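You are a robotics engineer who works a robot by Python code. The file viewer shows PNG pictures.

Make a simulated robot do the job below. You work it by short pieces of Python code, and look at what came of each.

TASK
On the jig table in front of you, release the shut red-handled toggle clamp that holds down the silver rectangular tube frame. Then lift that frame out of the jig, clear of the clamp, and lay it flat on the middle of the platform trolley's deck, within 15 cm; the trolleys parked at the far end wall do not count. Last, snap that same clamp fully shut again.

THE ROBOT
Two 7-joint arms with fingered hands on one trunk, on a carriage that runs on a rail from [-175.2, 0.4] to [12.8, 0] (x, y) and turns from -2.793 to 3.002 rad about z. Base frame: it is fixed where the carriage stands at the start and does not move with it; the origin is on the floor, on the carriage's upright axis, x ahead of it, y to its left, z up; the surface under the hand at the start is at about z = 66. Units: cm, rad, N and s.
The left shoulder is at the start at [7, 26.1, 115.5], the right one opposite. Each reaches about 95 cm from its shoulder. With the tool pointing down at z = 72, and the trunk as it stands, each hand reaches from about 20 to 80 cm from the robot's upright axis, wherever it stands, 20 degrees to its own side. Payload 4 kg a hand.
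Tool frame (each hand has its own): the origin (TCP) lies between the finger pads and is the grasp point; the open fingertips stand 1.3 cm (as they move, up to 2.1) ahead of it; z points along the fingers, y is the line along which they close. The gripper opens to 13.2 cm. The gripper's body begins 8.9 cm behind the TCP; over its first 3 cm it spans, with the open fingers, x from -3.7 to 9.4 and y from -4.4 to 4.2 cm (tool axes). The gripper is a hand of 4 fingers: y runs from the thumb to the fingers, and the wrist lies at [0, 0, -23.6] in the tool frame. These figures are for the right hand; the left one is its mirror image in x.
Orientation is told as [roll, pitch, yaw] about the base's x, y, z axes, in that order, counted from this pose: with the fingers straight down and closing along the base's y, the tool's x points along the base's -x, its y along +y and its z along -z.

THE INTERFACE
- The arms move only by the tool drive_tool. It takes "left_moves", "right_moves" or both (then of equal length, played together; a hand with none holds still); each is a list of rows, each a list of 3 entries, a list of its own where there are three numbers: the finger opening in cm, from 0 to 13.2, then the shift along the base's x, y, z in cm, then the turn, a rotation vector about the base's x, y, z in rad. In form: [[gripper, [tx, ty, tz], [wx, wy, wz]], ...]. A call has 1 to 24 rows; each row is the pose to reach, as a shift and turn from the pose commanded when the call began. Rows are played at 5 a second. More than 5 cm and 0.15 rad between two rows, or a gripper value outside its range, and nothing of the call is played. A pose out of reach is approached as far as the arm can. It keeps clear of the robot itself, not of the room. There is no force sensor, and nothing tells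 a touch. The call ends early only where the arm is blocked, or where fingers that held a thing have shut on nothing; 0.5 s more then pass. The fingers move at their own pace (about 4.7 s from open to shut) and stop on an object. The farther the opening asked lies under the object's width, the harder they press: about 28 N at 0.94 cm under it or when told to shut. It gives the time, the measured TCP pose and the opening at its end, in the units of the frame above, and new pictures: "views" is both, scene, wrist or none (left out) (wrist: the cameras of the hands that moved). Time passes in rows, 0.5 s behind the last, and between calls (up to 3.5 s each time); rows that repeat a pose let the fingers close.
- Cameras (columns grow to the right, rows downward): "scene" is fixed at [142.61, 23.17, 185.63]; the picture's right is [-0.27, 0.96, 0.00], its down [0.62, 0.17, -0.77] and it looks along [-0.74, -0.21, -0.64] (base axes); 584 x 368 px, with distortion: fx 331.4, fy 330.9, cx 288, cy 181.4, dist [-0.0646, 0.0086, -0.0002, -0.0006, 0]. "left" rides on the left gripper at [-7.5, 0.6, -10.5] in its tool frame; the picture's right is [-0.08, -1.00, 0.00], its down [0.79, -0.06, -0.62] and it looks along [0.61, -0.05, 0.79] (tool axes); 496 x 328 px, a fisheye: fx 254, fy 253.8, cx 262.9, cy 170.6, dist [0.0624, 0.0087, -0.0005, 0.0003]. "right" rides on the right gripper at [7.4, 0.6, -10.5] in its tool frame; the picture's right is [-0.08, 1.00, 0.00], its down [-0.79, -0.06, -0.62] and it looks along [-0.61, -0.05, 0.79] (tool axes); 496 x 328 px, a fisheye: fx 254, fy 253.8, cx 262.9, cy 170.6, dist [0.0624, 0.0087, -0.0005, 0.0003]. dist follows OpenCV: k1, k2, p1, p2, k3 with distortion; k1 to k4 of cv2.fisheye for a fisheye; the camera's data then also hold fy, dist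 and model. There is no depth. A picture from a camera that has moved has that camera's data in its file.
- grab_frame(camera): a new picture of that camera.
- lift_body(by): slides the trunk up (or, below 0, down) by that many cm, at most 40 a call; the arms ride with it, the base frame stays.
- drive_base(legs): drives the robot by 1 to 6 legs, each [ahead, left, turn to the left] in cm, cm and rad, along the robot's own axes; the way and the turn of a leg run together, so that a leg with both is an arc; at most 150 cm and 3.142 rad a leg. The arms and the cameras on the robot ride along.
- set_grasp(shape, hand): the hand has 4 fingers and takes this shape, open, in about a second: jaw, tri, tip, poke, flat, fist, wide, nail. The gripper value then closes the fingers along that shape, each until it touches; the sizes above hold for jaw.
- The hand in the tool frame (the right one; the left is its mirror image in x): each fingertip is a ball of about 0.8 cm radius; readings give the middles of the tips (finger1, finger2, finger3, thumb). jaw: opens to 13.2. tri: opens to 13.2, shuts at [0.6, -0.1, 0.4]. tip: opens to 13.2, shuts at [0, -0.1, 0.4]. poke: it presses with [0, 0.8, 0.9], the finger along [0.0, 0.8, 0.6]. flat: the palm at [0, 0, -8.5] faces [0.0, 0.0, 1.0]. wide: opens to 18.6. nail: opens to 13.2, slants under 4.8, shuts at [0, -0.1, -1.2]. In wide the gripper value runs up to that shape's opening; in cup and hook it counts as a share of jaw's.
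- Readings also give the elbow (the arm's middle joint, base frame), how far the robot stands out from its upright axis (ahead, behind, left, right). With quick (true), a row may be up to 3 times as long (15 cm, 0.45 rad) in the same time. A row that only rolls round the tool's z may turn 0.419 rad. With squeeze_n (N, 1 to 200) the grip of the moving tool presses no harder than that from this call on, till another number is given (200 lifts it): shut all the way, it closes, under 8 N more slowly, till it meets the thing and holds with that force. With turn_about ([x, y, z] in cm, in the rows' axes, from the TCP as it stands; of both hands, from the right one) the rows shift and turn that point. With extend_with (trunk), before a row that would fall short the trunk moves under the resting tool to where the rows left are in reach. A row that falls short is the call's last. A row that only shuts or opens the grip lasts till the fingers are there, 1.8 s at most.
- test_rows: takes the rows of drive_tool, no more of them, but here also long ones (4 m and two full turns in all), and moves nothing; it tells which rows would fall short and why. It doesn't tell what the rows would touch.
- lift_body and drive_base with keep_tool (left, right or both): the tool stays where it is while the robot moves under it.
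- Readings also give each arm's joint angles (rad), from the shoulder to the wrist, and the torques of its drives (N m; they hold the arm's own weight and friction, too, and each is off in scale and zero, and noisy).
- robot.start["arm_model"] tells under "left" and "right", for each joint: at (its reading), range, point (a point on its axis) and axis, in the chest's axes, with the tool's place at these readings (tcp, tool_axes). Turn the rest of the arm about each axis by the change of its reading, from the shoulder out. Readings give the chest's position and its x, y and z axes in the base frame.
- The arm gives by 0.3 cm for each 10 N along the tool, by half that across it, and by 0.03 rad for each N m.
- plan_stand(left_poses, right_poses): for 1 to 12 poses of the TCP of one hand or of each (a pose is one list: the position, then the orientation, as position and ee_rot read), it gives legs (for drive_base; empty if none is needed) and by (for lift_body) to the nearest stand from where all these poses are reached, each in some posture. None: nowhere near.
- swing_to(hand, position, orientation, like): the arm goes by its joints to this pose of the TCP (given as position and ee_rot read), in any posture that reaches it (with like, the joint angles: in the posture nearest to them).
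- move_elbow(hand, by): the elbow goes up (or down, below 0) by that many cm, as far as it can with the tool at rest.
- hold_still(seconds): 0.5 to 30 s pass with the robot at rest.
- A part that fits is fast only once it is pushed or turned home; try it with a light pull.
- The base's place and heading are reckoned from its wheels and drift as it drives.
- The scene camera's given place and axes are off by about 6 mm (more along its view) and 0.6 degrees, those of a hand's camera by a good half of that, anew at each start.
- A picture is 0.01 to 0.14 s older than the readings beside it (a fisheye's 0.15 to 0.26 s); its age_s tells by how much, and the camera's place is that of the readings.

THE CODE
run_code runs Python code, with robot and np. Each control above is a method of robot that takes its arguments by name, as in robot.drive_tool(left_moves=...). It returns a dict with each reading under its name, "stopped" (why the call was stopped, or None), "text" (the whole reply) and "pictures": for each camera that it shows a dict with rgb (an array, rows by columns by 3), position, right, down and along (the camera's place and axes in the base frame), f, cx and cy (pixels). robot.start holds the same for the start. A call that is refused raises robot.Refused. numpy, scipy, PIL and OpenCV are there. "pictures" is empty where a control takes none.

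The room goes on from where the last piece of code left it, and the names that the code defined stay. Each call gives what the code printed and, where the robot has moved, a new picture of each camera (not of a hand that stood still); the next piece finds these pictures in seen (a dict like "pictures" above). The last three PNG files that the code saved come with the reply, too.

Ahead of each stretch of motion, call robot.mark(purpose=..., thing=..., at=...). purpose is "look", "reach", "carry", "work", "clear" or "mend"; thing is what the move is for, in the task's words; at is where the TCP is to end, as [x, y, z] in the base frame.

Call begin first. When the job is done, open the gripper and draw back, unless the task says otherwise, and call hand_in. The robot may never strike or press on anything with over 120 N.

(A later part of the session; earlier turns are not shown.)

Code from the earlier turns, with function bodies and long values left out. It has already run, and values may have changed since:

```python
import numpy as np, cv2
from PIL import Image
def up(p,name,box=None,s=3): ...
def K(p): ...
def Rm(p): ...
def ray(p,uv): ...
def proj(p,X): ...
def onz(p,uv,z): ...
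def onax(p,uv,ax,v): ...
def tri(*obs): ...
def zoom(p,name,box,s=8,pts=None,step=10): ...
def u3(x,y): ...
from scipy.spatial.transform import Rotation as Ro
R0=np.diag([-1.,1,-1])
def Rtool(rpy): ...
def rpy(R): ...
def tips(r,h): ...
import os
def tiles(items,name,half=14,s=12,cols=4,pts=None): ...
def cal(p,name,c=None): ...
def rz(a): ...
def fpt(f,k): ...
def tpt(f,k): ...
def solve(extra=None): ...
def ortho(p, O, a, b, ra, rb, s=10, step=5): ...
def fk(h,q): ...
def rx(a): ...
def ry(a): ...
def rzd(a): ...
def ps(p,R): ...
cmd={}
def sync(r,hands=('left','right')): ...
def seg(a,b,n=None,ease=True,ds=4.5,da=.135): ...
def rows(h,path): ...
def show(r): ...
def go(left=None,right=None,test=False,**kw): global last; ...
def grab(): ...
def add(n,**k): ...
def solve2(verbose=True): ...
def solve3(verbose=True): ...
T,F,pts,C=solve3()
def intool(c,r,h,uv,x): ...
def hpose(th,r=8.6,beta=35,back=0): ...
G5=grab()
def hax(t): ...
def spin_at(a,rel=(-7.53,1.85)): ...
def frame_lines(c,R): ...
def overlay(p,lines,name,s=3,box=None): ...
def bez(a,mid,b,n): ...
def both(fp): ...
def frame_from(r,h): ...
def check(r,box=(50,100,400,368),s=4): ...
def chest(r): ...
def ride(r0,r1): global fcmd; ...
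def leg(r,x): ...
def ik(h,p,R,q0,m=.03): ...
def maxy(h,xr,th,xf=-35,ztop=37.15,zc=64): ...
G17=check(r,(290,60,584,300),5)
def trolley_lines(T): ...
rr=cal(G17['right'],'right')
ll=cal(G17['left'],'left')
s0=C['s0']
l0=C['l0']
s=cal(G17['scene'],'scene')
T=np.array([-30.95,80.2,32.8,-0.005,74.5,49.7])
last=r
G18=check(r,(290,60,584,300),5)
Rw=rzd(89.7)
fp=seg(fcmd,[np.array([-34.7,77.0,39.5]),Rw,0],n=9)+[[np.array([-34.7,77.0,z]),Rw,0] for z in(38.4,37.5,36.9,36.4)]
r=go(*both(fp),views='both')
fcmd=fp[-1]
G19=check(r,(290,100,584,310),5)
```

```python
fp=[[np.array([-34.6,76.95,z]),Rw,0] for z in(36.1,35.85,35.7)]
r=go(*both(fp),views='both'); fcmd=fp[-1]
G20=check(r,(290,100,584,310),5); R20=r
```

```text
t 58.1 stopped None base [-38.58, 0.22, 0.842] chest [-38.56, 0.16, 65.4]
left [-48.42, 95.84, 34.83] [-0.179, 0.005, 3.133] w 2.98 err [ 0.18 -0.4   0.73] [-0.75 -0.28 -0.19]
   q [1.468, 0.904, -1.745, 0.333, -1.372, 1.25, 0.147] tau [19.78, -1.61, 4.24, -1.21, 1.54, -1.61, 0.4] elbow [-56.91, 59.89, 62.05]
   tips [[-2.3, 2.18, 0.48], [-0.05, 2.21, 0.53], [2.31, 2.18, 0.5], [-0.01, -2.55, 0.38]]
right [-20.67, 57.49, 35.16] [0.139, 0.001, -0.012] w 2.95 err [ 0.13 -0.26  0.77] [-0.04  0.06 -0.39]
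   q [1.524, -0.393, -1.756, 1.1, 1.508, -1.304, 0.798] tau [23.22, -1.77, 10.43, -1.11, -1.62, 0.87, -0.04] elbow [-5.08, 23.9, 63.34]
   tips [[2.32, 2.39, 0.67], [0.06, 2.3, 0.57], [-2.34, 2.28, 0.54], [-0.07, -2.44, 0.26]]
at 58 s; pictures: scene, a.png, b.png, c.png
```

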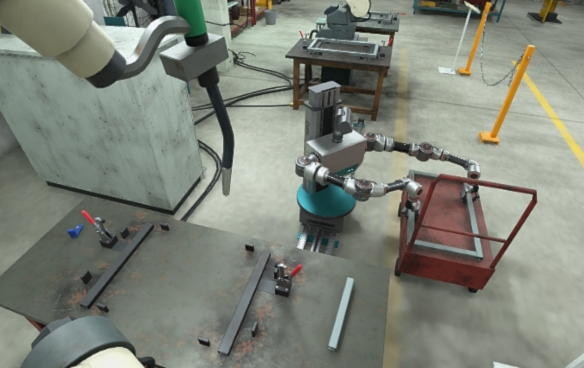

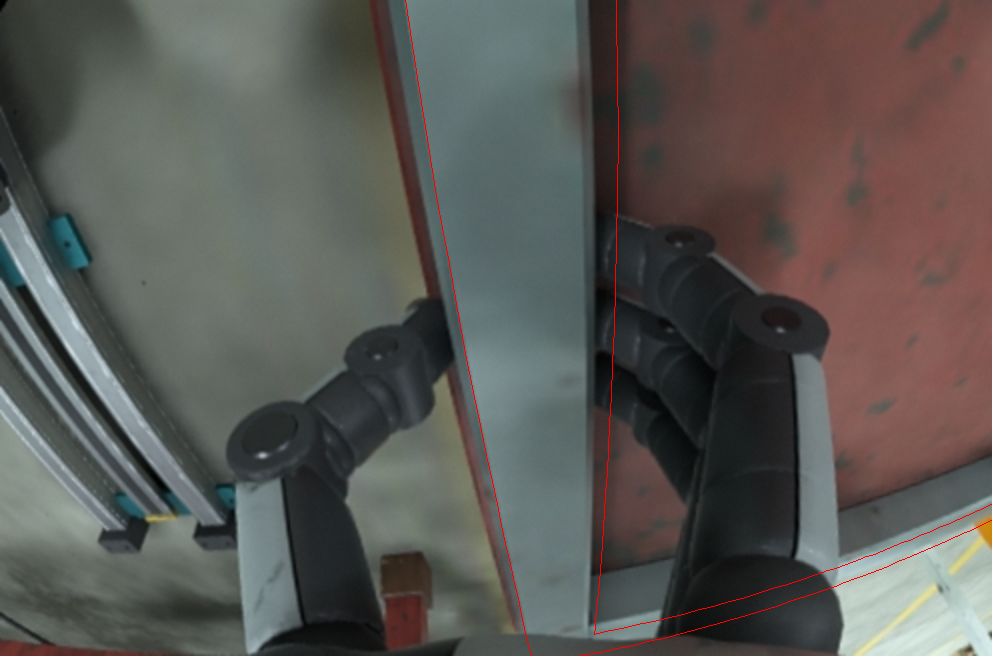

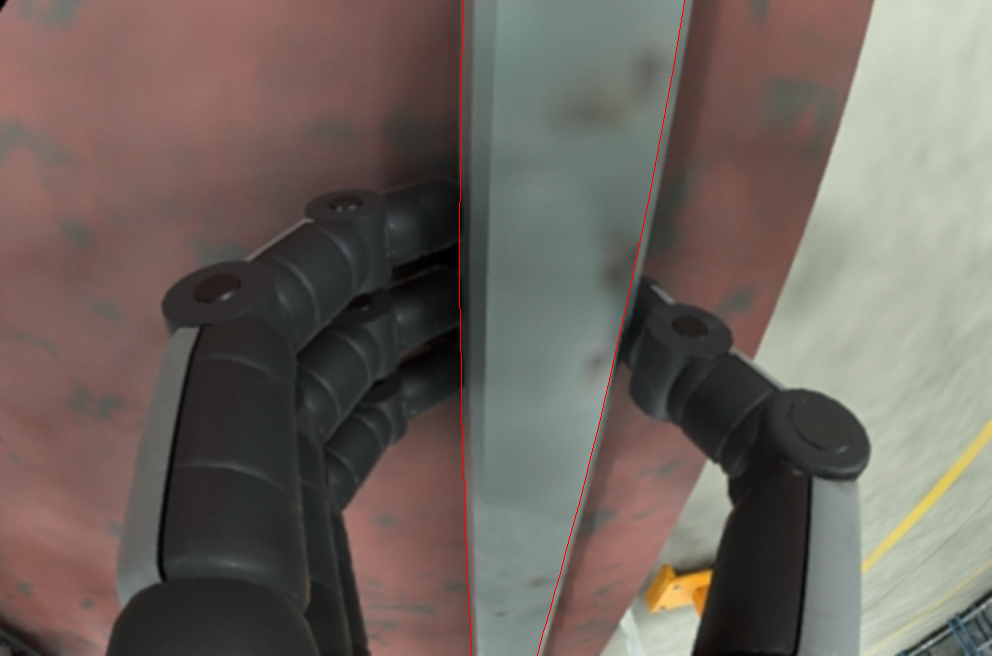

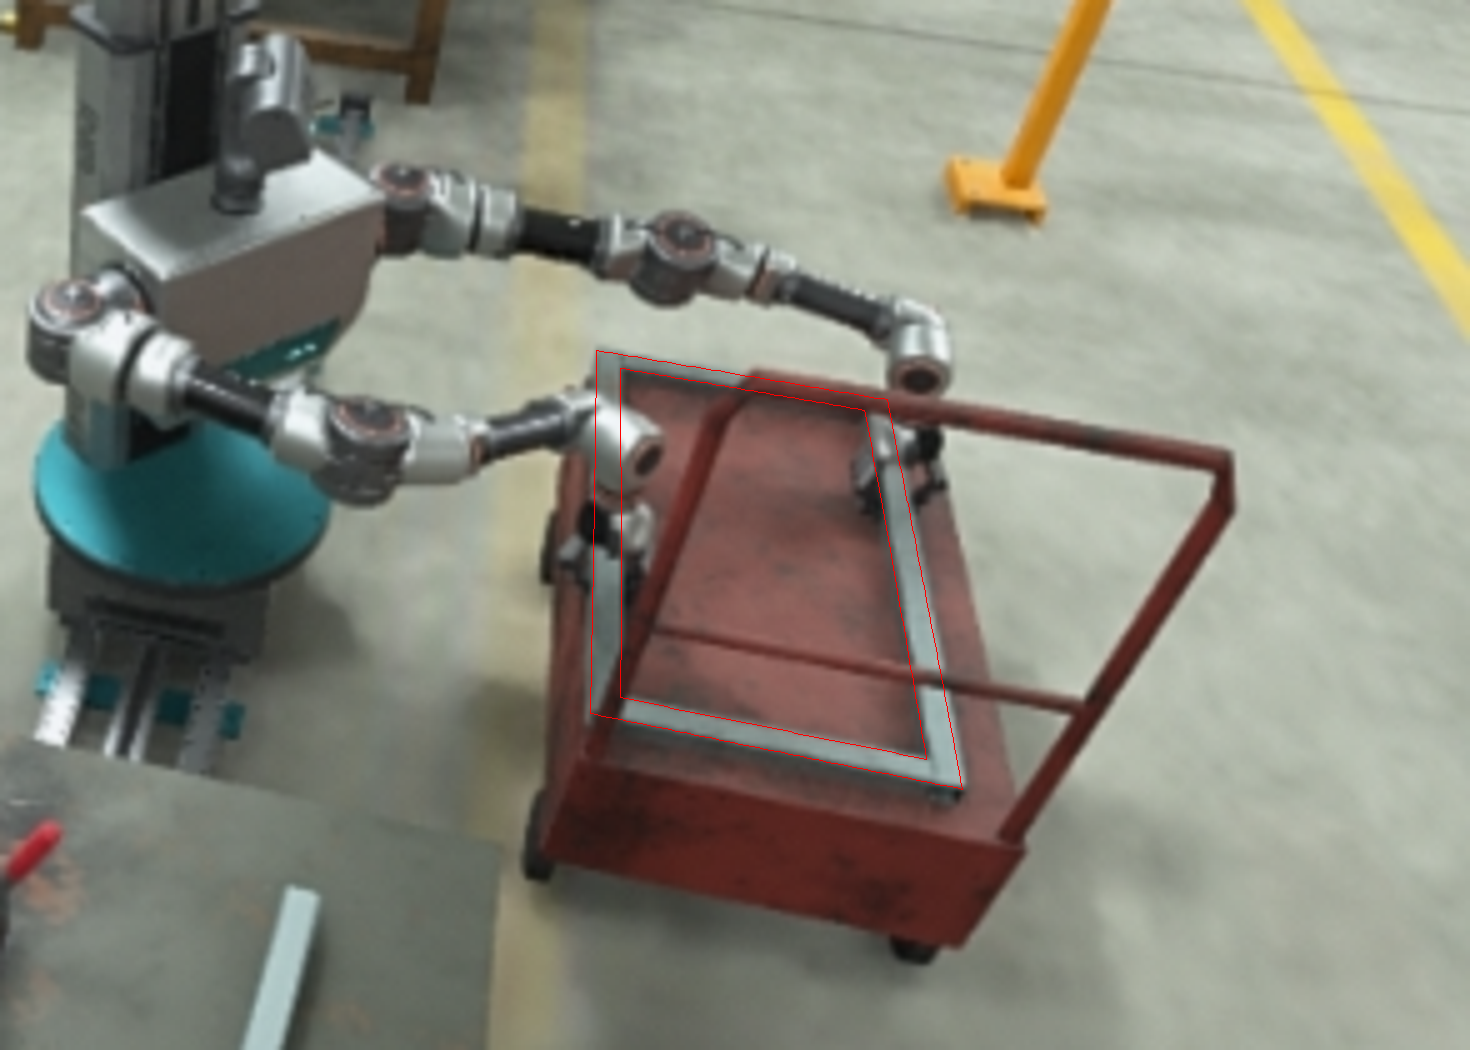

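```python
cp,ca=chest(last); Z=rz(ca)
pl,Rl,_=cmd['left']; pr,Rr_,_=cmd['right']
aL=[pl+[0,-.25,.7],Rl,6.0]; aR=[pr+[0,-.2,.6],Rr_,6.0]
tL_=[np.array([cp[0],cp[1],0])+Z@[46,12,53],Z@rx(8)@rzd(90)@R0,6.0]
tR_=[np.array([cp[0],cp[1],0])+Z@[42,-30,53],Z@rzd(-50)@R0,6.0]
L=bez(aL,[aL[0]+[0,-1.5,14]],tL_,21); Rr=bez(aR,[aR[0]+[0,-1.2,14]],tR_,21)
for P_ in(L,Rr): print(np.linalg.norm(np.diff([l[0] for l in P_],axis=0),axis=1).max(),np.array([l[0] for l in P_[:5]]))
robot.mark(purpose="clear",thing="silver rectangular tube frame",at=[float(v) for v in tL_[0]])
r=go([[pl+[0,-.1,.3],Rl,4.5],aL,aL,aL],[[pr+[0,-.1,.3],Rr_,4.5],aR,aR,aR],views='both')
```

```text
5.761750536874463 [[-48.58  95.88  35.49]
 [-48.42  95.48  36.84]
 [-48.11  94.83  38.13]
 [-47.64  93.93  39.38]
 [-47.01  92.78  40.58]]
5.244168854984863 [[-20.78  57.47  35.68]
 [-20.62  57.13  37.03]
 [-20.3   56.58  38.32]
 [-19.81  55.81  39.57]
 [-19.17  54.82  40.76]]
t 60.1 stopped None base [-38.58, 0.22, 0.842] chest [-38.62, 0.09, 65.48]
left [-48.29, 96.0, 35.26] [-0.185, 0.002, 3.131] w 5.97 err [0.31 0.01 0.46] [-0.4  -0.11 -0.31]
   q [1.471, 0.901, -1.745, 0.333, -1.375, 1.248, 0.147] tau [15.32, -1.9, 2.52, -1.57, 0.84, -0.42, 0.45] elbow [-57.12, 59.64, 62.29]
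   tips [[-2.35, 3.75, 0.5], [-0.02, 3.91, 0.49], [2.31, 3.82, 0.53], [0.03, -4.05, 0.4]]
right [-20.84, 57.33, 35.07] [0.144, -0.002, -0.012] w 6.01 err [-0.04 -0.22  0.08] [ 0.25 -0.12 -0.39]
   q [1.524, -0.386, -1.756, 1.117, 1.499, -1.302, 0.81] tau [20.11, -0.65, 7.99, -0.83, -1.06, 0.23, -0.06] elbow [-4.67, 23.92, 63.2]
   tips [[2.31, 3.73, 0.56], [0.05, 3.84, 0.48], [-2.35, 3.78, 0.45], [-0.01, -3.85, 0.28]]
at 60 s; pictures: scene, right, left
```

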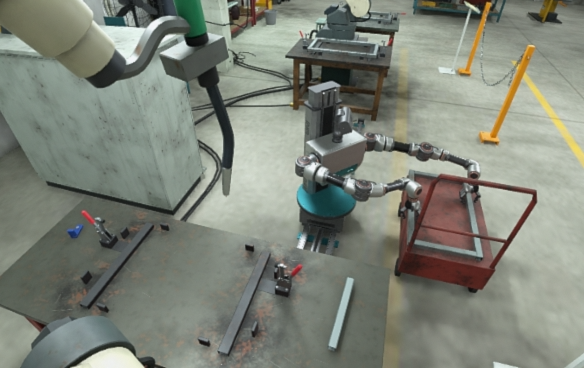

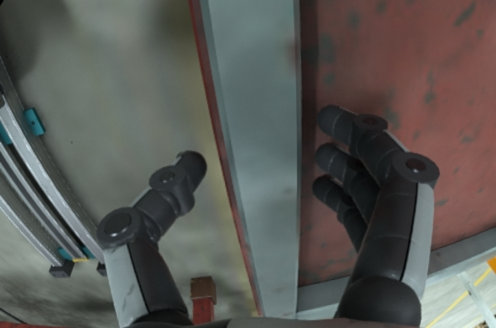

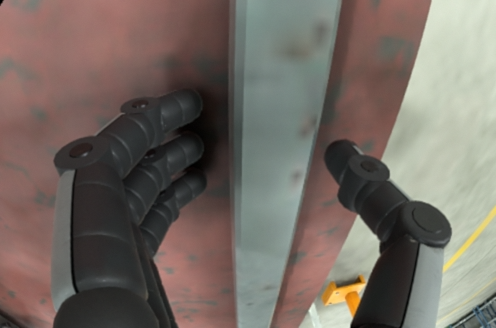

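```python
def curve(a,mid,b,n,w0=(.3,.6),w1=(.7,.4),rot=(0,1)):
    cp=np.array([a[0]]+[np.array(m,float) for m in mid]+[b[0]]); ts=np.linspace(0,1,400)[:,None,None]
    q=np.repeat(cp[None],400,0)
    while q.shape[1]>1: q=(1-ts)*q[:,:-1]+ts*q[:,1:]
    q=q[:,0]; s=np.r_[0,np.cumsum(np.linalg.norm(np.diff(q,axis=0),axis=1))]; s/=s[-1]
    w=np.ones(n); w[:len(w0)]=w0; w[n-len(w1):]=w1; rv=Ro.from_matrix(b[1]@a[1].T).as_rotvec(); out=[]
    for t in np.cumsum(w)/w.sum():
        u=np.clip((t-rot[0])/(rot[1]-rot[0]),0,1)
        out.append([np.array([np.interp(t,s,q[:,k]) for k in range(3)]),Ro.from_rotvec(rv*u).as_matrix()@a[1],a[2]+(b[2]-a[2])*t])
    return out
L=curve(aL,[aL[0]+[0,0,10],aL[0]+[0,-2,16]],tL_,19,rot=(.1,1)); Rr=curve(aR,[aR[0]+[0,0,10],aR[0]+[0,-2,16]],tR_,19,rot=(.1,1))
for P_ in(L,Rr): print(np.linalg.norm(np.diff([l[0] for l in P_],axis=0),axis=1).max(),np.array([l[0] for l in P_[:5]]))
t=robot.test_rows(left_moves=rows('left',L),right_moves=rows('right',Rr))['text']; print(t[:400])
if t.startswith('every'):
    r=go(L,Rr,views='both'); print(r['stands out']); up(r['pictures']['scene'],'a.png',(250,80,584,310),4)
```

```text
4.142558741390591 [[-48.6   95.97  36.04]
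 [-48.53  95.78  38.52]
 [-47.88  94.43  42.34]
 [-46.42  91.72  45.08]
 [-44.59  88.47  46.86]]
3.8145586618335043 [[-20.8   57.54  36.14]
 [-20.74  57.4   38.42]
 [-20.21  56.41  42.04]
 [-18.87  54.27  44.86]
 [-17.05  51.51  46.75]]
every row is in reach
left fingertips at the last pose, as now bent (base frame): [[-20.7, 41.3, 52.9], [-19.1, 39.6, 52.6], [-17.4, 38.1, 52.3], [-13.8, 45.5, 52.7]]
right fingertips at the last pose, as now bent (base frame): [[9.8, 15.2, 52.6], [12.1, 15.1, 52.6], [14.4, 15.0, 52.6], [11.8, 7.4, 52.8]]
t 64.4 stopped None base [-38.58, 0.22, 0.842] chest [-38.61, 0.06, 65.58]
left [-16.44, 42.36, 53.15] [0.006, -0.132, 2.408] w 6.06 err [ 0.39 -0.08  0.15] [-0.55 -0.1  -0.16]
   q [1.937, 0.492, -1.73, 1.773, -1.29, 1.653, 1.244] tau [18.0, -2.22, 7.83, -2.61, 0.85, -0.16, 0.45] elbow [-43.03, 56.33, 77.28]
   tips [[-2.29, 3.81, 0.55], [0.07, 3.84, 0.51], [2.31, 3.82, 0.53], [0.03, -4.05, 0.4]]
right [11.92, 11.3, 52.98] [0.0, 0.0, -0.037] w 6.03 err [ 0.12 -0.15 -0.02] [-0.   -0.   -0.29]
   q [1.881, 1.154, -1.506, 2.416, 1.92, -1.703, 0.597] tau [12.17, -2.82, 7.57, -3.35, -1.01, -0.05, -0.04] elbow [21.34, -21.41, 71.26]
   tips [[2.31, 3.84, 0.52], [0.05, 3.84, 0.48], [-2.35, 3.78, 0.45], [-0.01, -3.85, 0.28]]
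[57.2, 113.9, 125.8, 65.5]
at 64 s; pictures: scene, right, left, a.png
```

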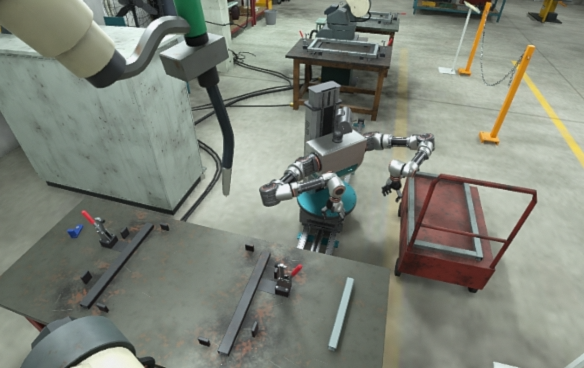

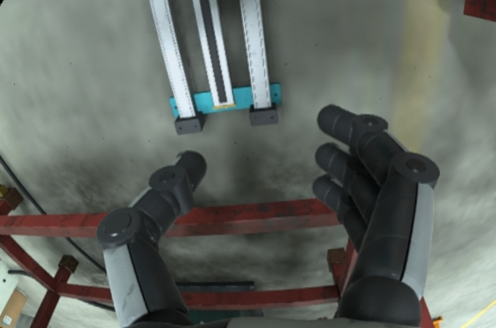

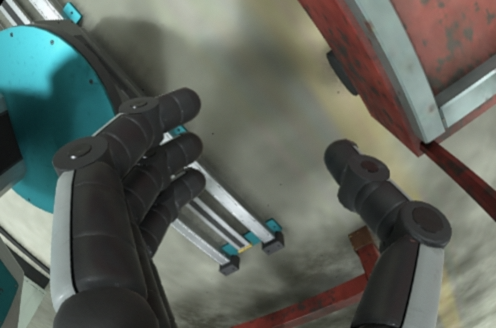

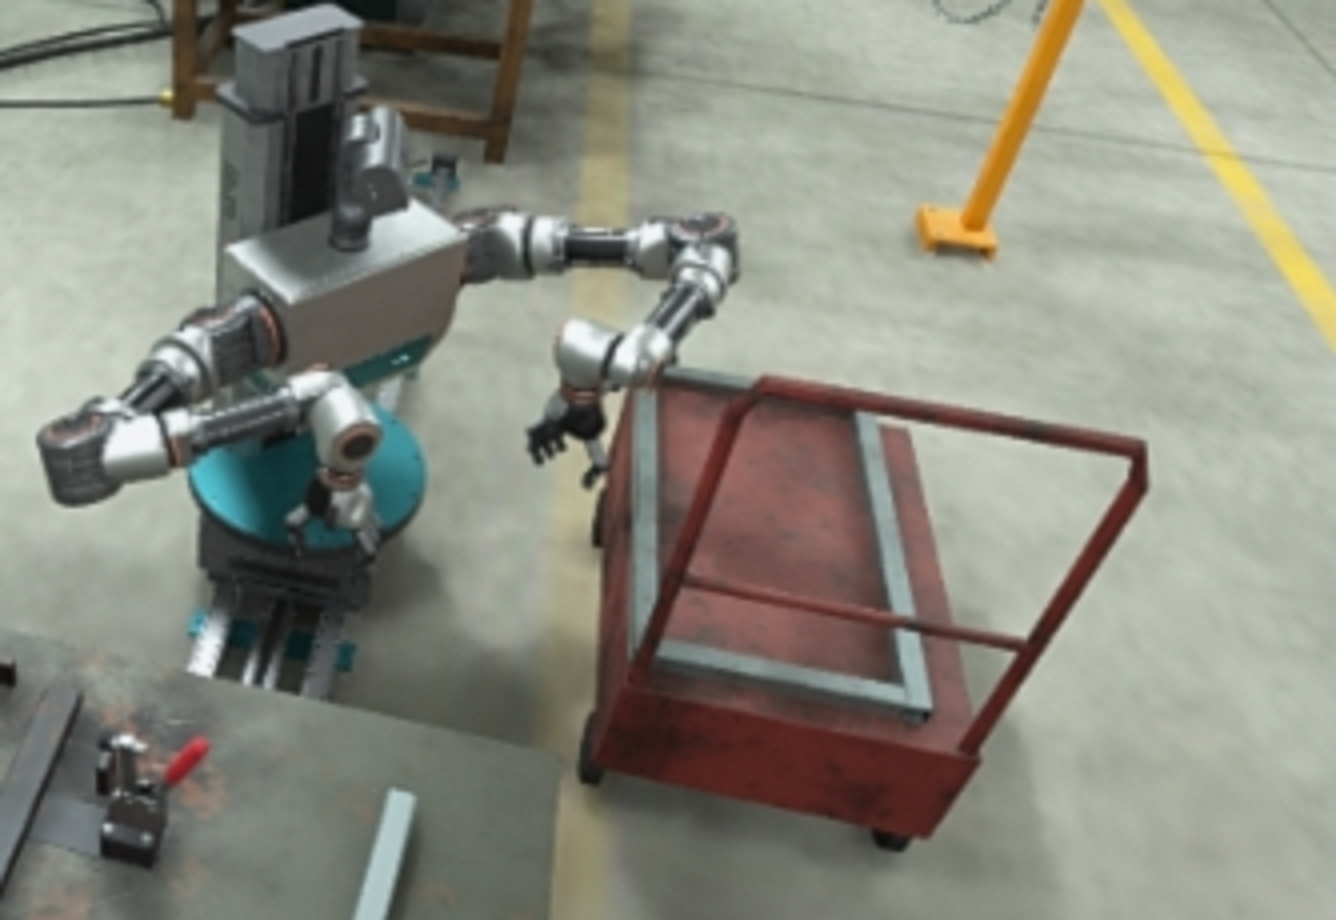

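```python
robot.mark(purpose="reach",thing="red-handled toggle clamp",at=[float(v) for v in hpose(68,back=.55)[0]])
r=robot.lift_body(by=40); last=r; sync(r); print(r['stopped'],r['chest position'])
r=robot.drive_base(legs=[[0,0,-0.85],[50.5,0,0]]); last=r; sync(r); show(r)
G21=grab(); R21=r
KP=[pts[k] for k in('bolt_n','bolt_f','bolt_n2','bolt_f2','stop1','stop2','stop3','otip')]+hax(68)
zoom(cal(G21['left'],'left'),'a.png',(0,0,496,328),3,KP,step=50); zoom(cal(G21['scene'],'scene'),'b.png',(220,190,370,310),8,hax(68)+list(tips(r,'left')))
```

```text
None [-38.59, 0.1, 105.5]
t 75.1 stopped None base [10.79, -0.08, -0.004] chest [10.48, 0.0, 105.61]
left [56.96, 11.57, 93.16] [0.003, -0.132, 1.564] w 6.06 err [0. 0. 0.] [0. 0. 0.]
   q [1.939, 0.494, -1.733, 1.775, -1.288, 1.649, 1.244] tau [18.35, -1.77, 7.44, -2.74, 0.64, -0.17, 0.46] elbow [49.95, 40.65, 117.5]
   tips [[-2.29, 3.81, 0.55], [0.07, 3.84, 0.51], [2.31, 3.82, 0.53], [0.03, -4.05, 0.4]]
right [52.52, -30.18, 93.08] [-0.001, 0.001, -0.881] w 6.03 err [0. 0. 0.] [0. 0. 0.]
   q [1.894, 1.152, -1.518, 2.414, 1.922, -1.7, 0.597] tau [12.64, -2.86, 7.95, -3.04, -1.01, 0.16, -0.01] elbow [34.58, -59.28, 111.43]
   tips [[2.31, 3.84, 0.52], [0.05, 3.84, 0.48], [-2.35, 3.78, 0.45], [-0.01, -3.85, 0.28]]
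at 75 s; pictures: scene, right, left, a.png, b.png
```

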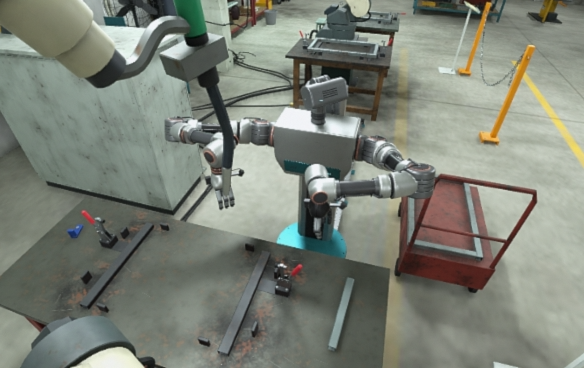

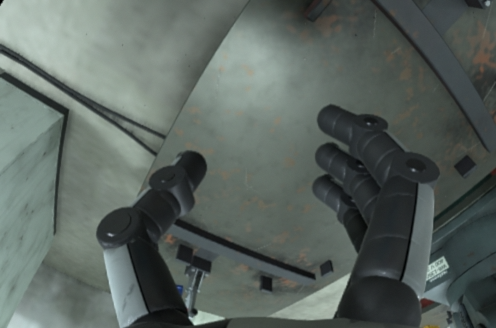

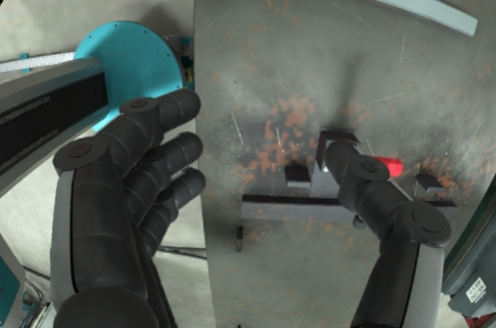

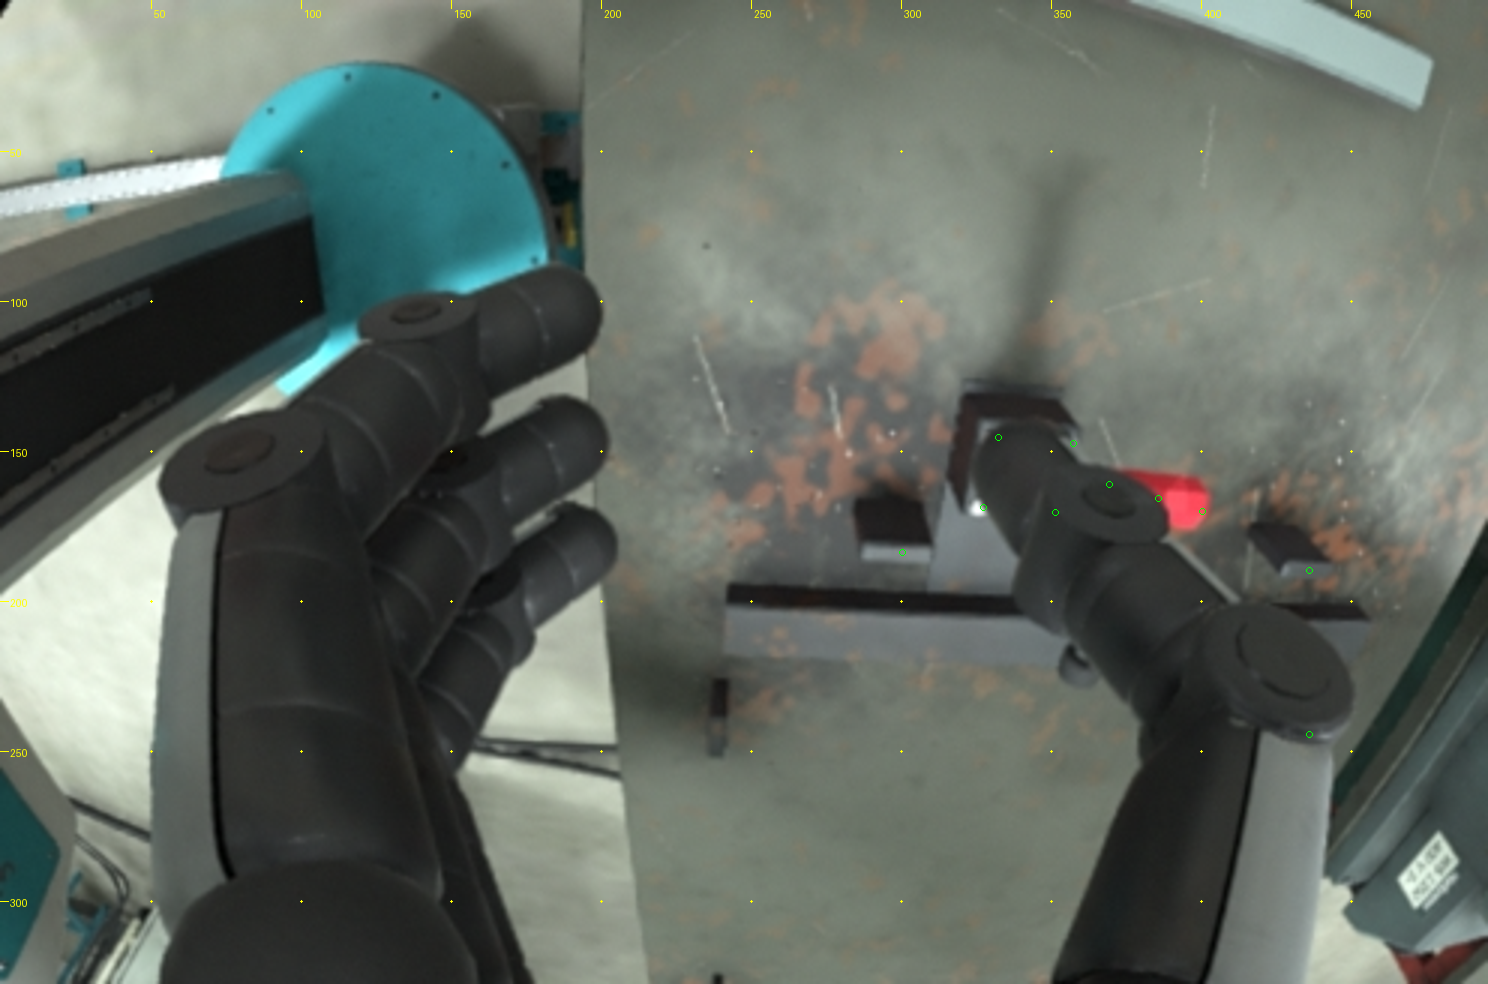

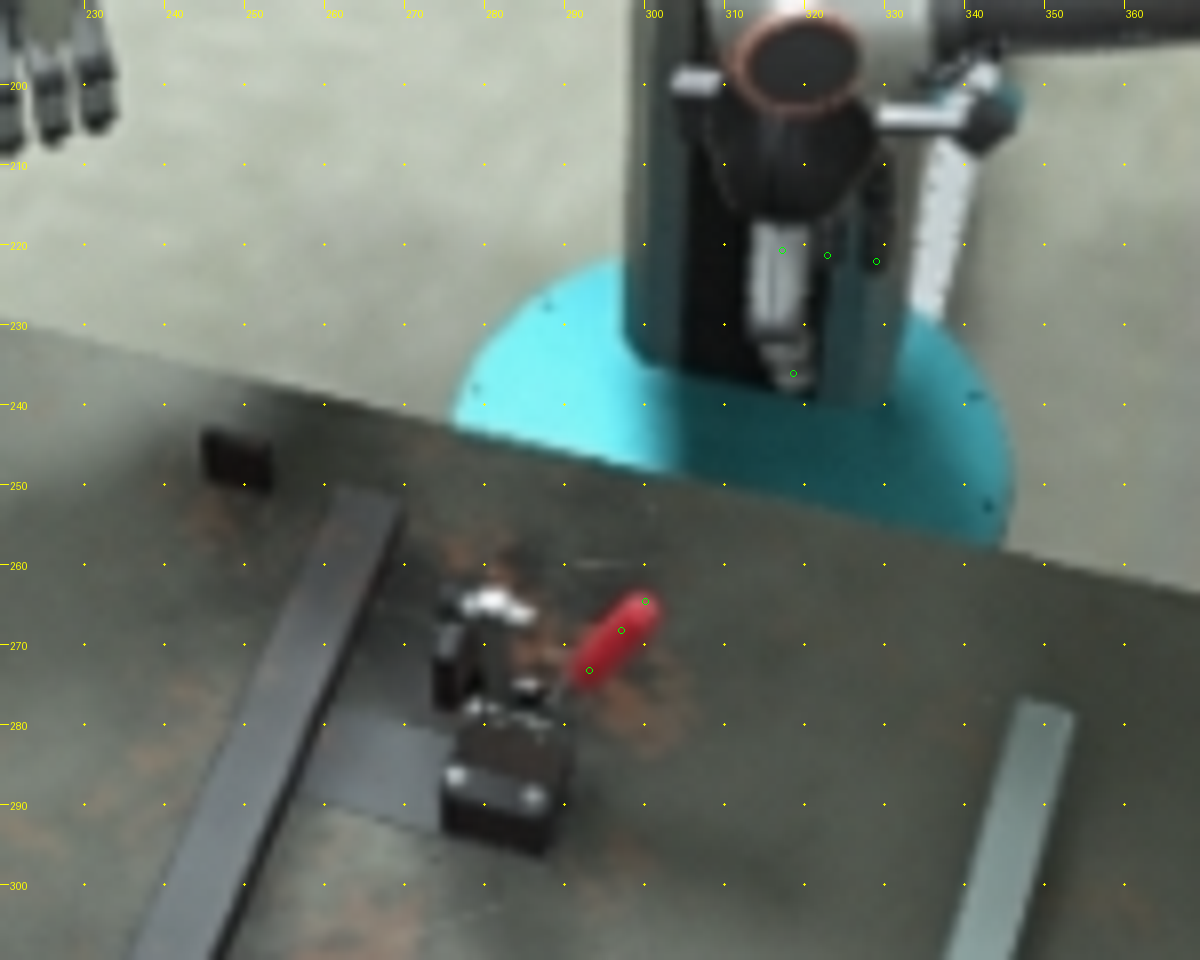

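```python
piv=np.array([69.55,2.7,74.6])
p,R=hpose(68,back=.6)
L=curve(cmd['left'],[[66,7.5,91.5],[69.55,5,90.5]],[p,R,4.0],10,w0=(.6,),w1=(.7,.4))
print(np.array([l[0] for l in L]))
t=robot.test_rows(left_moves=rows('left',L))['text']; print(t[:200])
if t.startswith('every'):
    r=go(L,views='both'); G22=grab(); R22=r
    KP=[pts[k]-[.2,0,0] for k in('bolt_n','bolt_f','bolt_n2','bolt_f2','stop1','stop2')]+hax(68)
    zoom(cal(G22['left'],'left'),'a.png',(130,50,400,328),4,KP,step=50)
```

```text
[[58.17 11.02 92.94]
 [60.17 10.08 92.54]
 [62.15  9.13 92.08]
 [64.09  8.16 91.51]
 [65.95  7.2  90.7 ]
 [67.61  6.33 89.47]
 [68.8   5.73 87.68]
 [69.38  5.51 85.54]
 [69.53  5.54 83.97]
 [69.55  5.59 83.08]]
every row is in reach
left fingertips at the last pose, as now bent (base frame): [[65.6, 7.8, 83.9], [65.6, 5.9, 82.7], [65.6, 4.0, 81.4], [73.4, 5.8, 82.7]]
t 77.8 stopped None base [10.58, 0.31, -0.003] chest [10.78, -0.01, 105.46]
left [69.45, 5.59, 83.02] [-0.001, -0.57, 1.568] w 3.96 err [-0.1  -0.   -0.06] [-0.34 -0.05  0.11]
   q [1.768, -0.056, -1.983, 1.007, -1.487, 1.808, 0.972] tau [23.13, 0.17, 5.73, -3.06, 0.44, 0.17, 0.38] elbow [54.43, 20.98, 111.59]
   tips [[-2.31, 2.74, 0.48], [0.01, 2.82, 0.6], [2.31, 2.72, 0.52], [0.03, -3.06, 0.44]]
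right [52.64, -30.13, 93.17] [-0.001, 0.001, -0.881] w 6.03 err [0.12 0.05 0.09] [0. 0. 0.]
   q [1.894, 1.152, -1.518, 2.414, 1.922, -1.7, 0.597] tau [12.47, -2.97, 7.65, -3.08, -0.89, 0.05, -0.06] elbow [34.58, -59.28, 111.43]
   tips [[2.31, 3.84, 0.52], [0.05, 3.84, 0.48], [-2.35, 3.78, 0.45], [-0.01, -3.85, 0.28]]
at 78 s; pictures: scene, left, a.png
```

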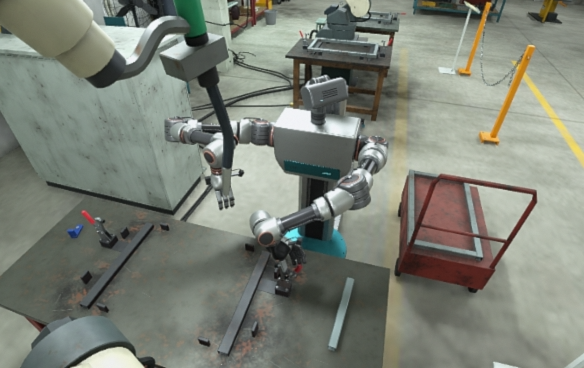

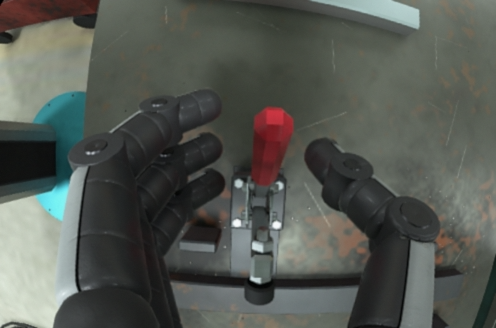

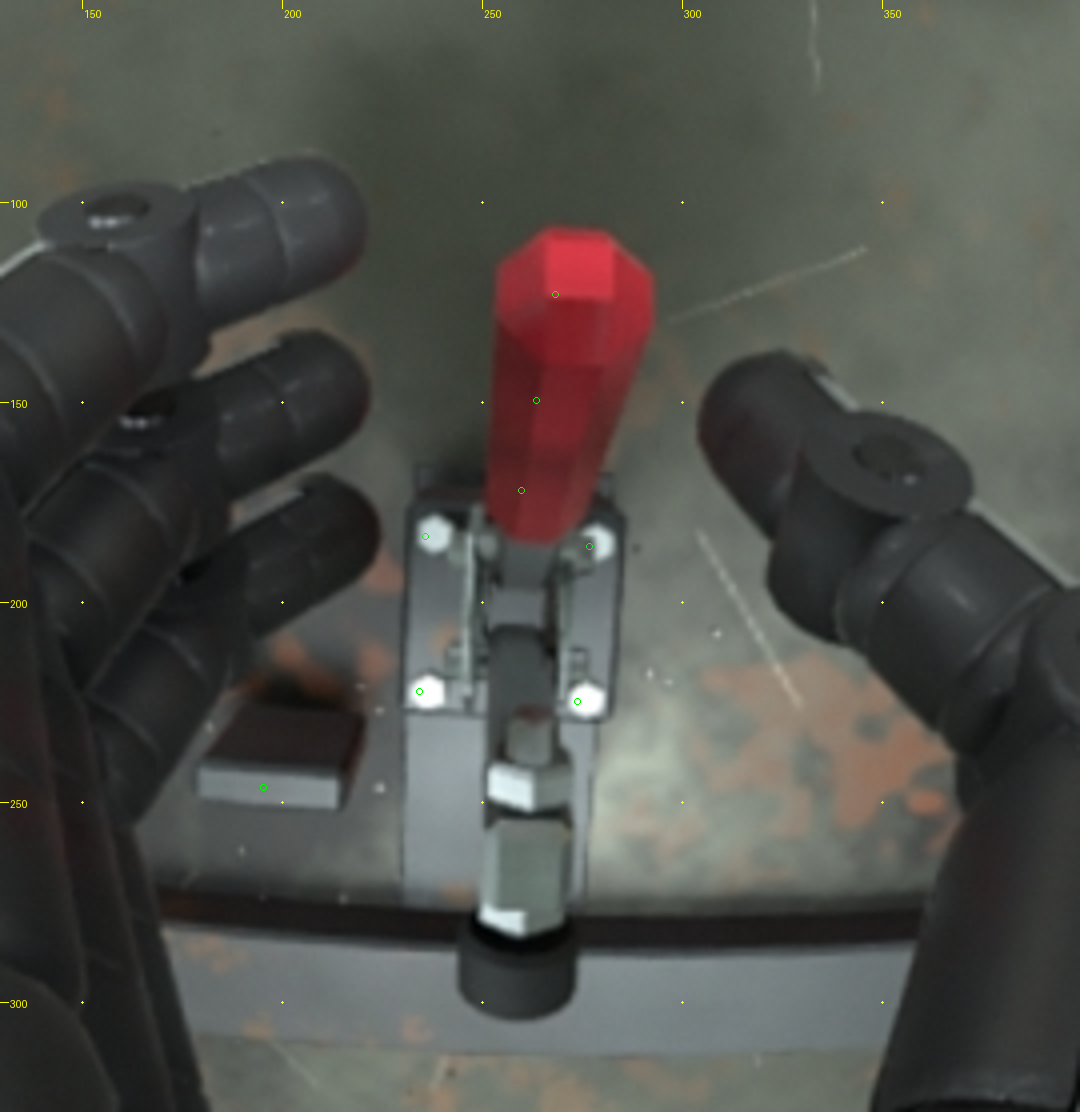

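```python
piv=np.array([69.8,2.7,74.6])
p,R=hpose(68,back=.5)
r=go([[p,R,3.0],[p,R,0.0]],views='both'); G23=grab(); R23=r
zoom(cal(G23['left'],'left'),'a.png',(130,50,400,328),4,hax(68),step=50)
```

```text
t 80.1 stopped None base [10.58, 0.31, -0.003] chest [10.77, -0.03, 105.46]
left [69.68, 5.42, 83.04] [0.006, -0.573, 1.568] w 0.94 err [-0.12 -0.23  0.05] [-0.17  0.29  0.33]
   q [1.765, -0.061, -1.984, 0.99, -1.487, 1.813, 0.96] tau [22.06, 1.18, 4.64, -3.83, -0.15, 0.52, 0.37] elbow [54.3, 21.22, 111.44]
   tips [[-2.33, 1.27, 0.51], [-0.07, 1.29, 0.47], [2.31, 0.94, 0.47], [0.02, -1.51, 0.29]]
right [52.62, -30.15, 93.16] [-0.001, 0.001, -0.881] w 6.03 err [0.1  0.03 0.08] [0. 0. 0.]
   q [1.894, 1.152, -1.518, 2.414, 1.922, -1.7, 0.597] tau [12.58, -2.95, 7.87, -3.1, -0.87, 0.06, -0.07] elbow [34.58, -59.28, 111.43]
   tips [[2.31, 3.84, 0.52], [0.05, 3.84, 0.48], [-2.35, 3.78, 0.45], [-0.01, -3.85, 0.28]]
at 80 s; pictures: scene, left, a.png
```

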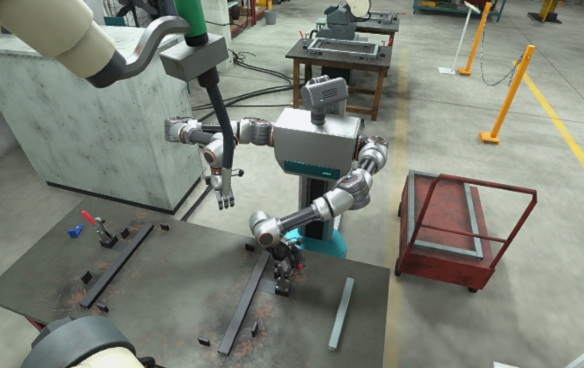

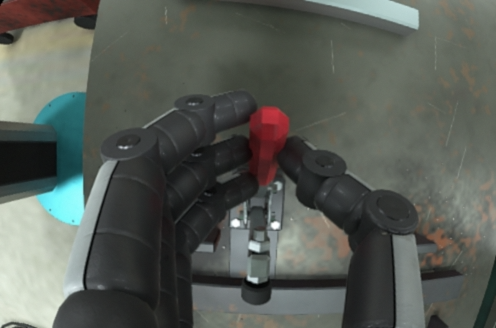

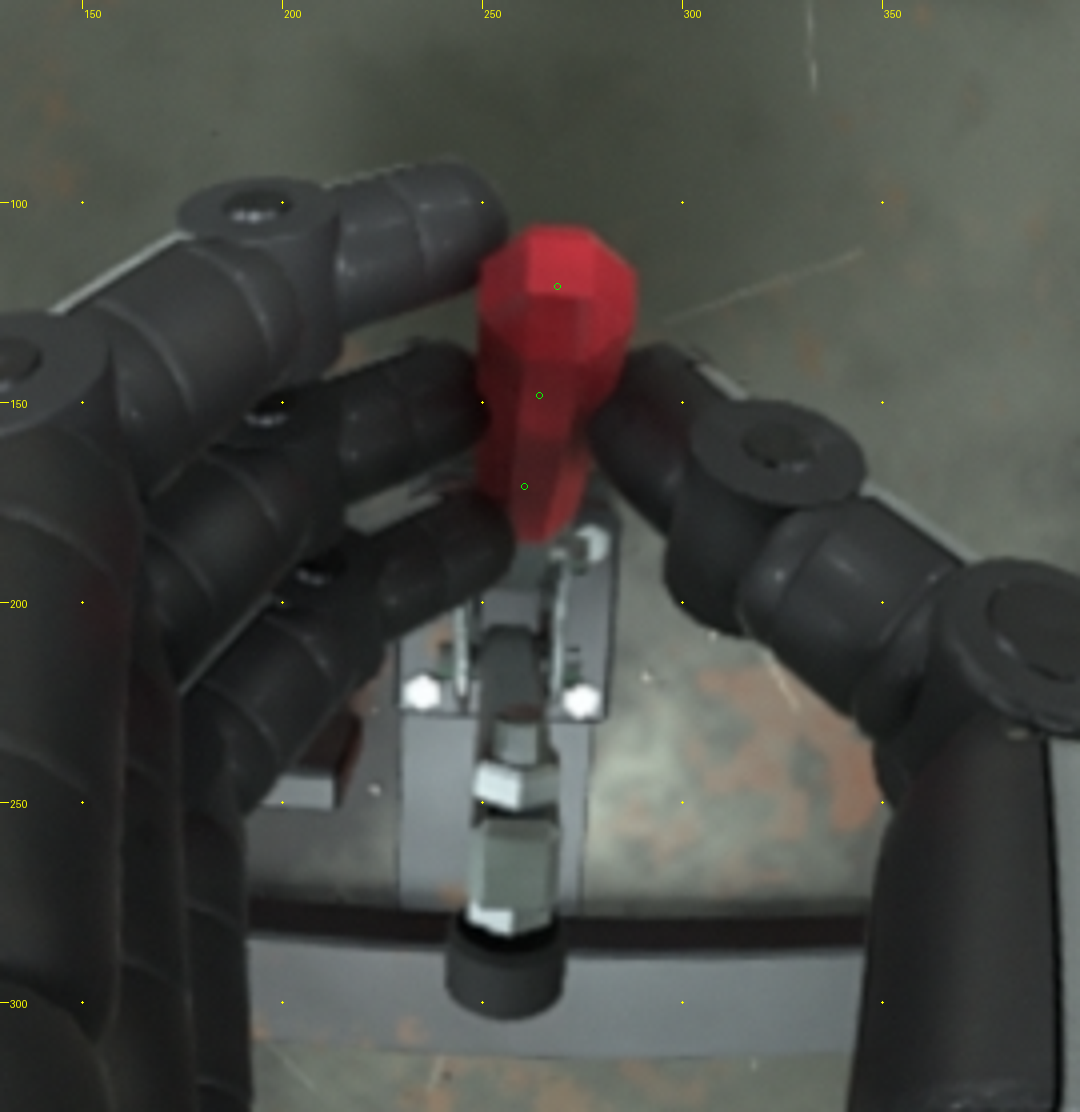

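```python
robot.mark(purpose="work",thing="red-handled toggle clamp",at=[float(v) for v in hpose(6,back=.5)[0]])
L=[[*hpose(t,back=.5),0.0] for t in (65,60,54,48,42,36,30,24,19,15,11.5,8.5,6)]
r=go(L,views='both'); G24=grab(); R24=r
def pair(A,B,cam,box,s,name,P_=None):
    ims=[]
    for G in(A,B): zoom(cal(G[cam],cam),'t.png',box,s,P_,step=10); ims.append(np.array(Image.open('t.png')))
    os.remove('t.png'); Image.fromarray(np.hstack(ims)).save(name)
pair(G5,G24,'left',(210,80,330,250),6,'a.png',hax(7.3)); pair(G5,G24,'scene',(250,250,330,310),9,'b.png',hax(7.3))
```

```text
t 83.1 stopped None base [10.58, 0.31, -0.003] chest [10.63, 0.03, 105.62]
left [69.73, 11.54, 76.28] [0.006, 0.507, 1.569] w 0.97 err [-0.07  0.04  0.34] [-0.05  0.3   0.03]
   q [1.415, 0.7, -1.641, 1.438, -1.244, 1.07, 0.604] tau [17.93, -2.0, 6.5, 0.14, 0.46, -0.31, 0.42] elbow [47.78, 47.57, 100.55]
   tips [[-2.39, 1.19, 0.51], [-0.07, 1.29, 0.47], [2.31, 0.94, 0.47], [0.02, -1.51, 0.29]]
right [52.59, -30.12, 93.2] [-0.001, 0.001, -0.881] w 6.03 err [0.07 0.06 0.12] [0. 0. 0.]
   q [1.894, 1.152, -1.518, 2.416, 1.922, -1.698, 0.597] tau [12.82, -3.5, 7.84, -2.96, -1.0, 0.03, 0.0] elbow [34.58, -59.28, 111.43]
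   tips [[2.31, 3.84, 0.52], [0.05, 3.84, 0.48], [-2.35, 3.78, 0.45], [-0.01, -3.85, 0.28]]
at 83 s; pictures: scene, left, a.png, b.png
```

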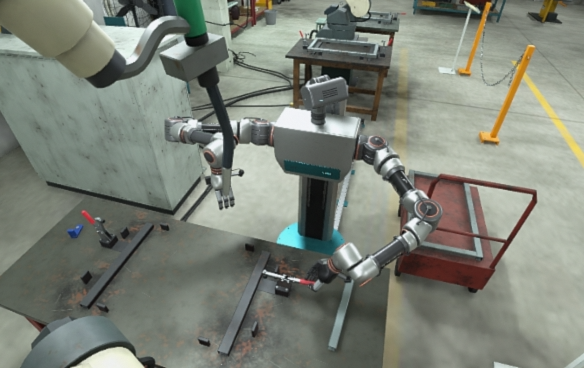

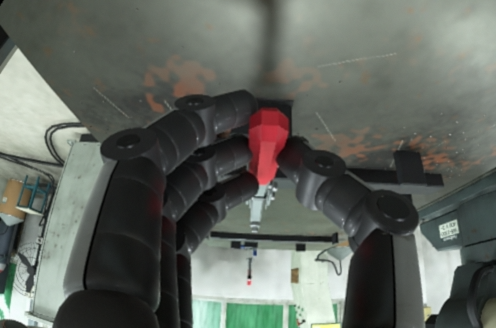

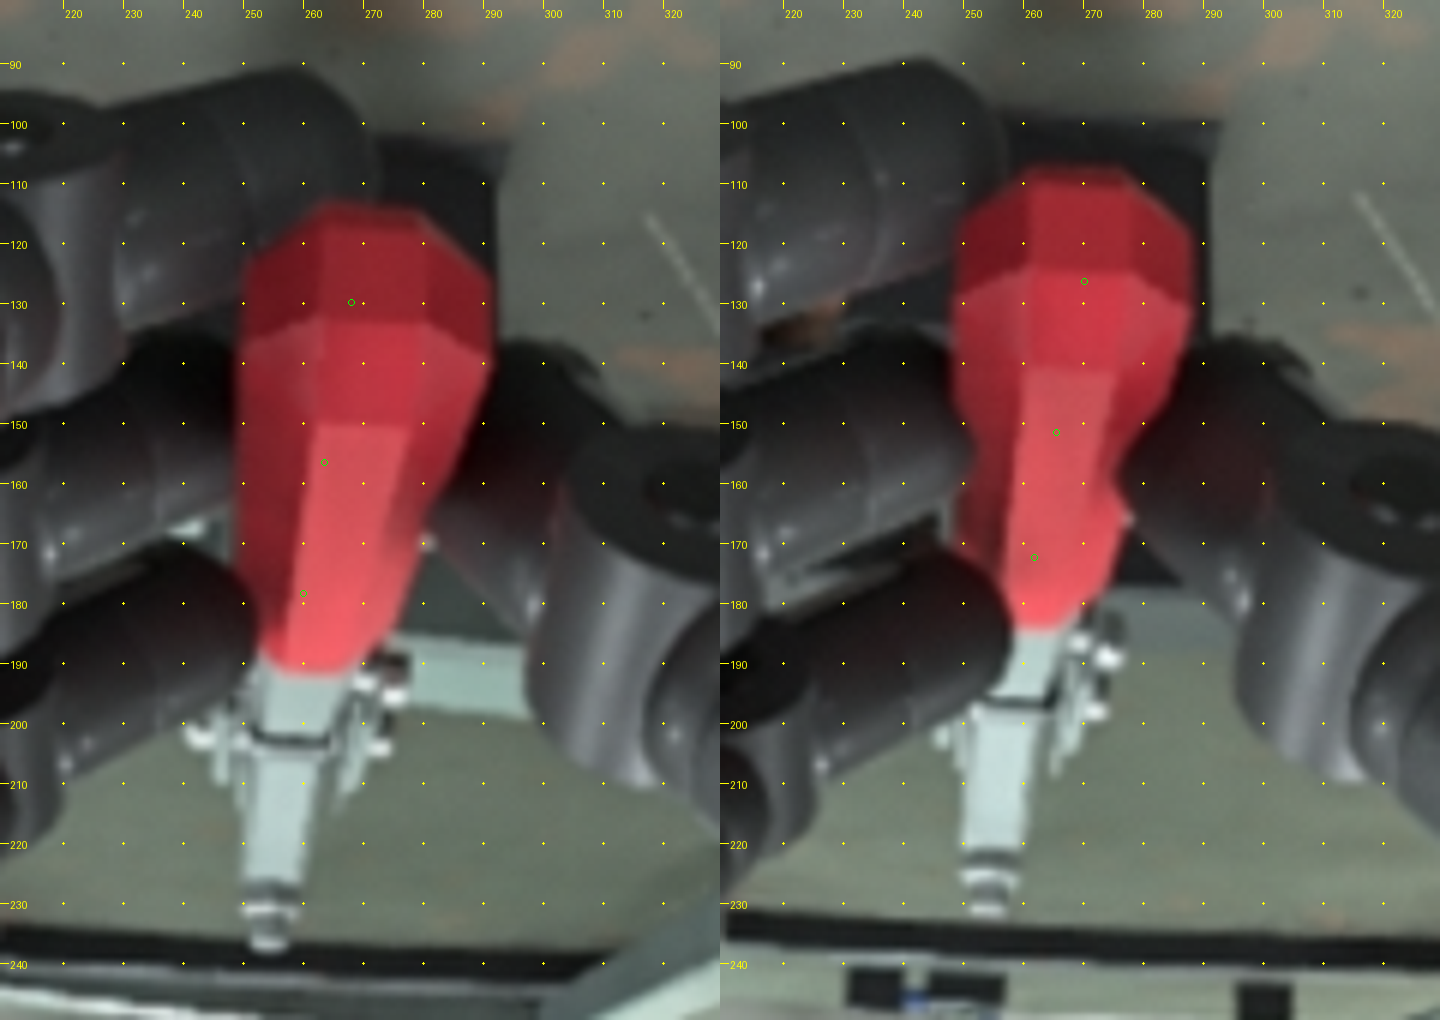

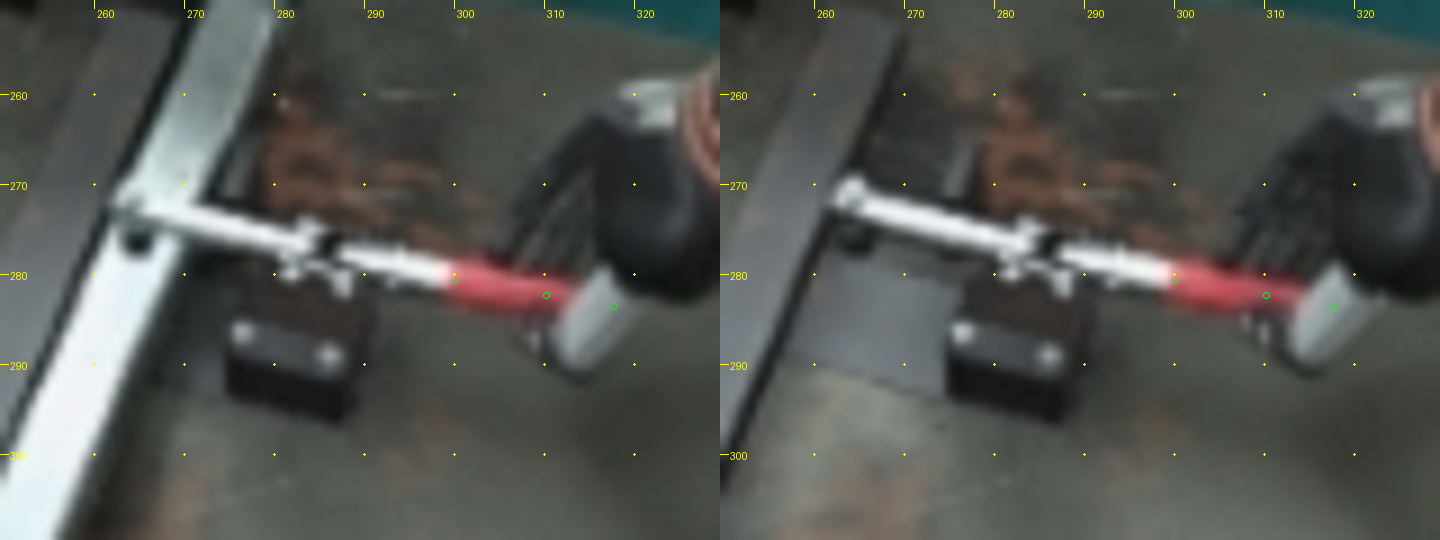

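```python
p,R=hpose(6,back=.5)
r=go([[p+[0,.02,-.2],R,0.0],[p+[0,.04,-.45],R,0.0]],views='both'); G25=grab(); R25=r
pair(G24,G25,'left',(210,80,330,250),6,'a.png',hax(7.3)); pair(G24,G25,'scene',(250,250,330,310),9,'b.png',hax(7.3))
```

```text
t 83.7 stopped None base [10.58, 0.31, -0.003] chest [10.6, 0.01, 105.63]
left [69.72, 11.54, 76.25] [0.002, 0.511, 1.566] w 0.98 err [-0.08  0.    0.76] [-0.28  0.1  -0.03]
   q [1.412, 0.702, -1.639, 1.44, -1.246, 1.065, 0.6] tau [13.14, -1.02, 2.96, 0.64, -0.44, 0.44, 0.4] elbow [47.88, 47.67, 100.39]
   tips [[-2.39, 1.19, 0.51], [-0.07, 1.29, 0.47], [2.31, 0.94, 0.47], [0.02, -1.51, 0.29]]
right [52.62, -30.25, 92.95] [-0.001, 0.001, -0.881] w 6.03 err [ 0.1  -0.07 -0.13] [0. 0. 0.]
   q [1.892, 1.152, -1.518, 2.416, 1.92, -1.698, 0.597] tau [11.98, -2.99, 7.95, -3.06, -0.99, 0.14, -0.05] elbow [34.58, -59.28, 111.43]
   tips [[2.31, 3.84, 0.52], [0.05, 3.84, 0.48], [-2.35, 3.78, 0.45], [-0.01, -3.85, 0.28]]
at 84 s; pictures: scene, a.png, b.png
```

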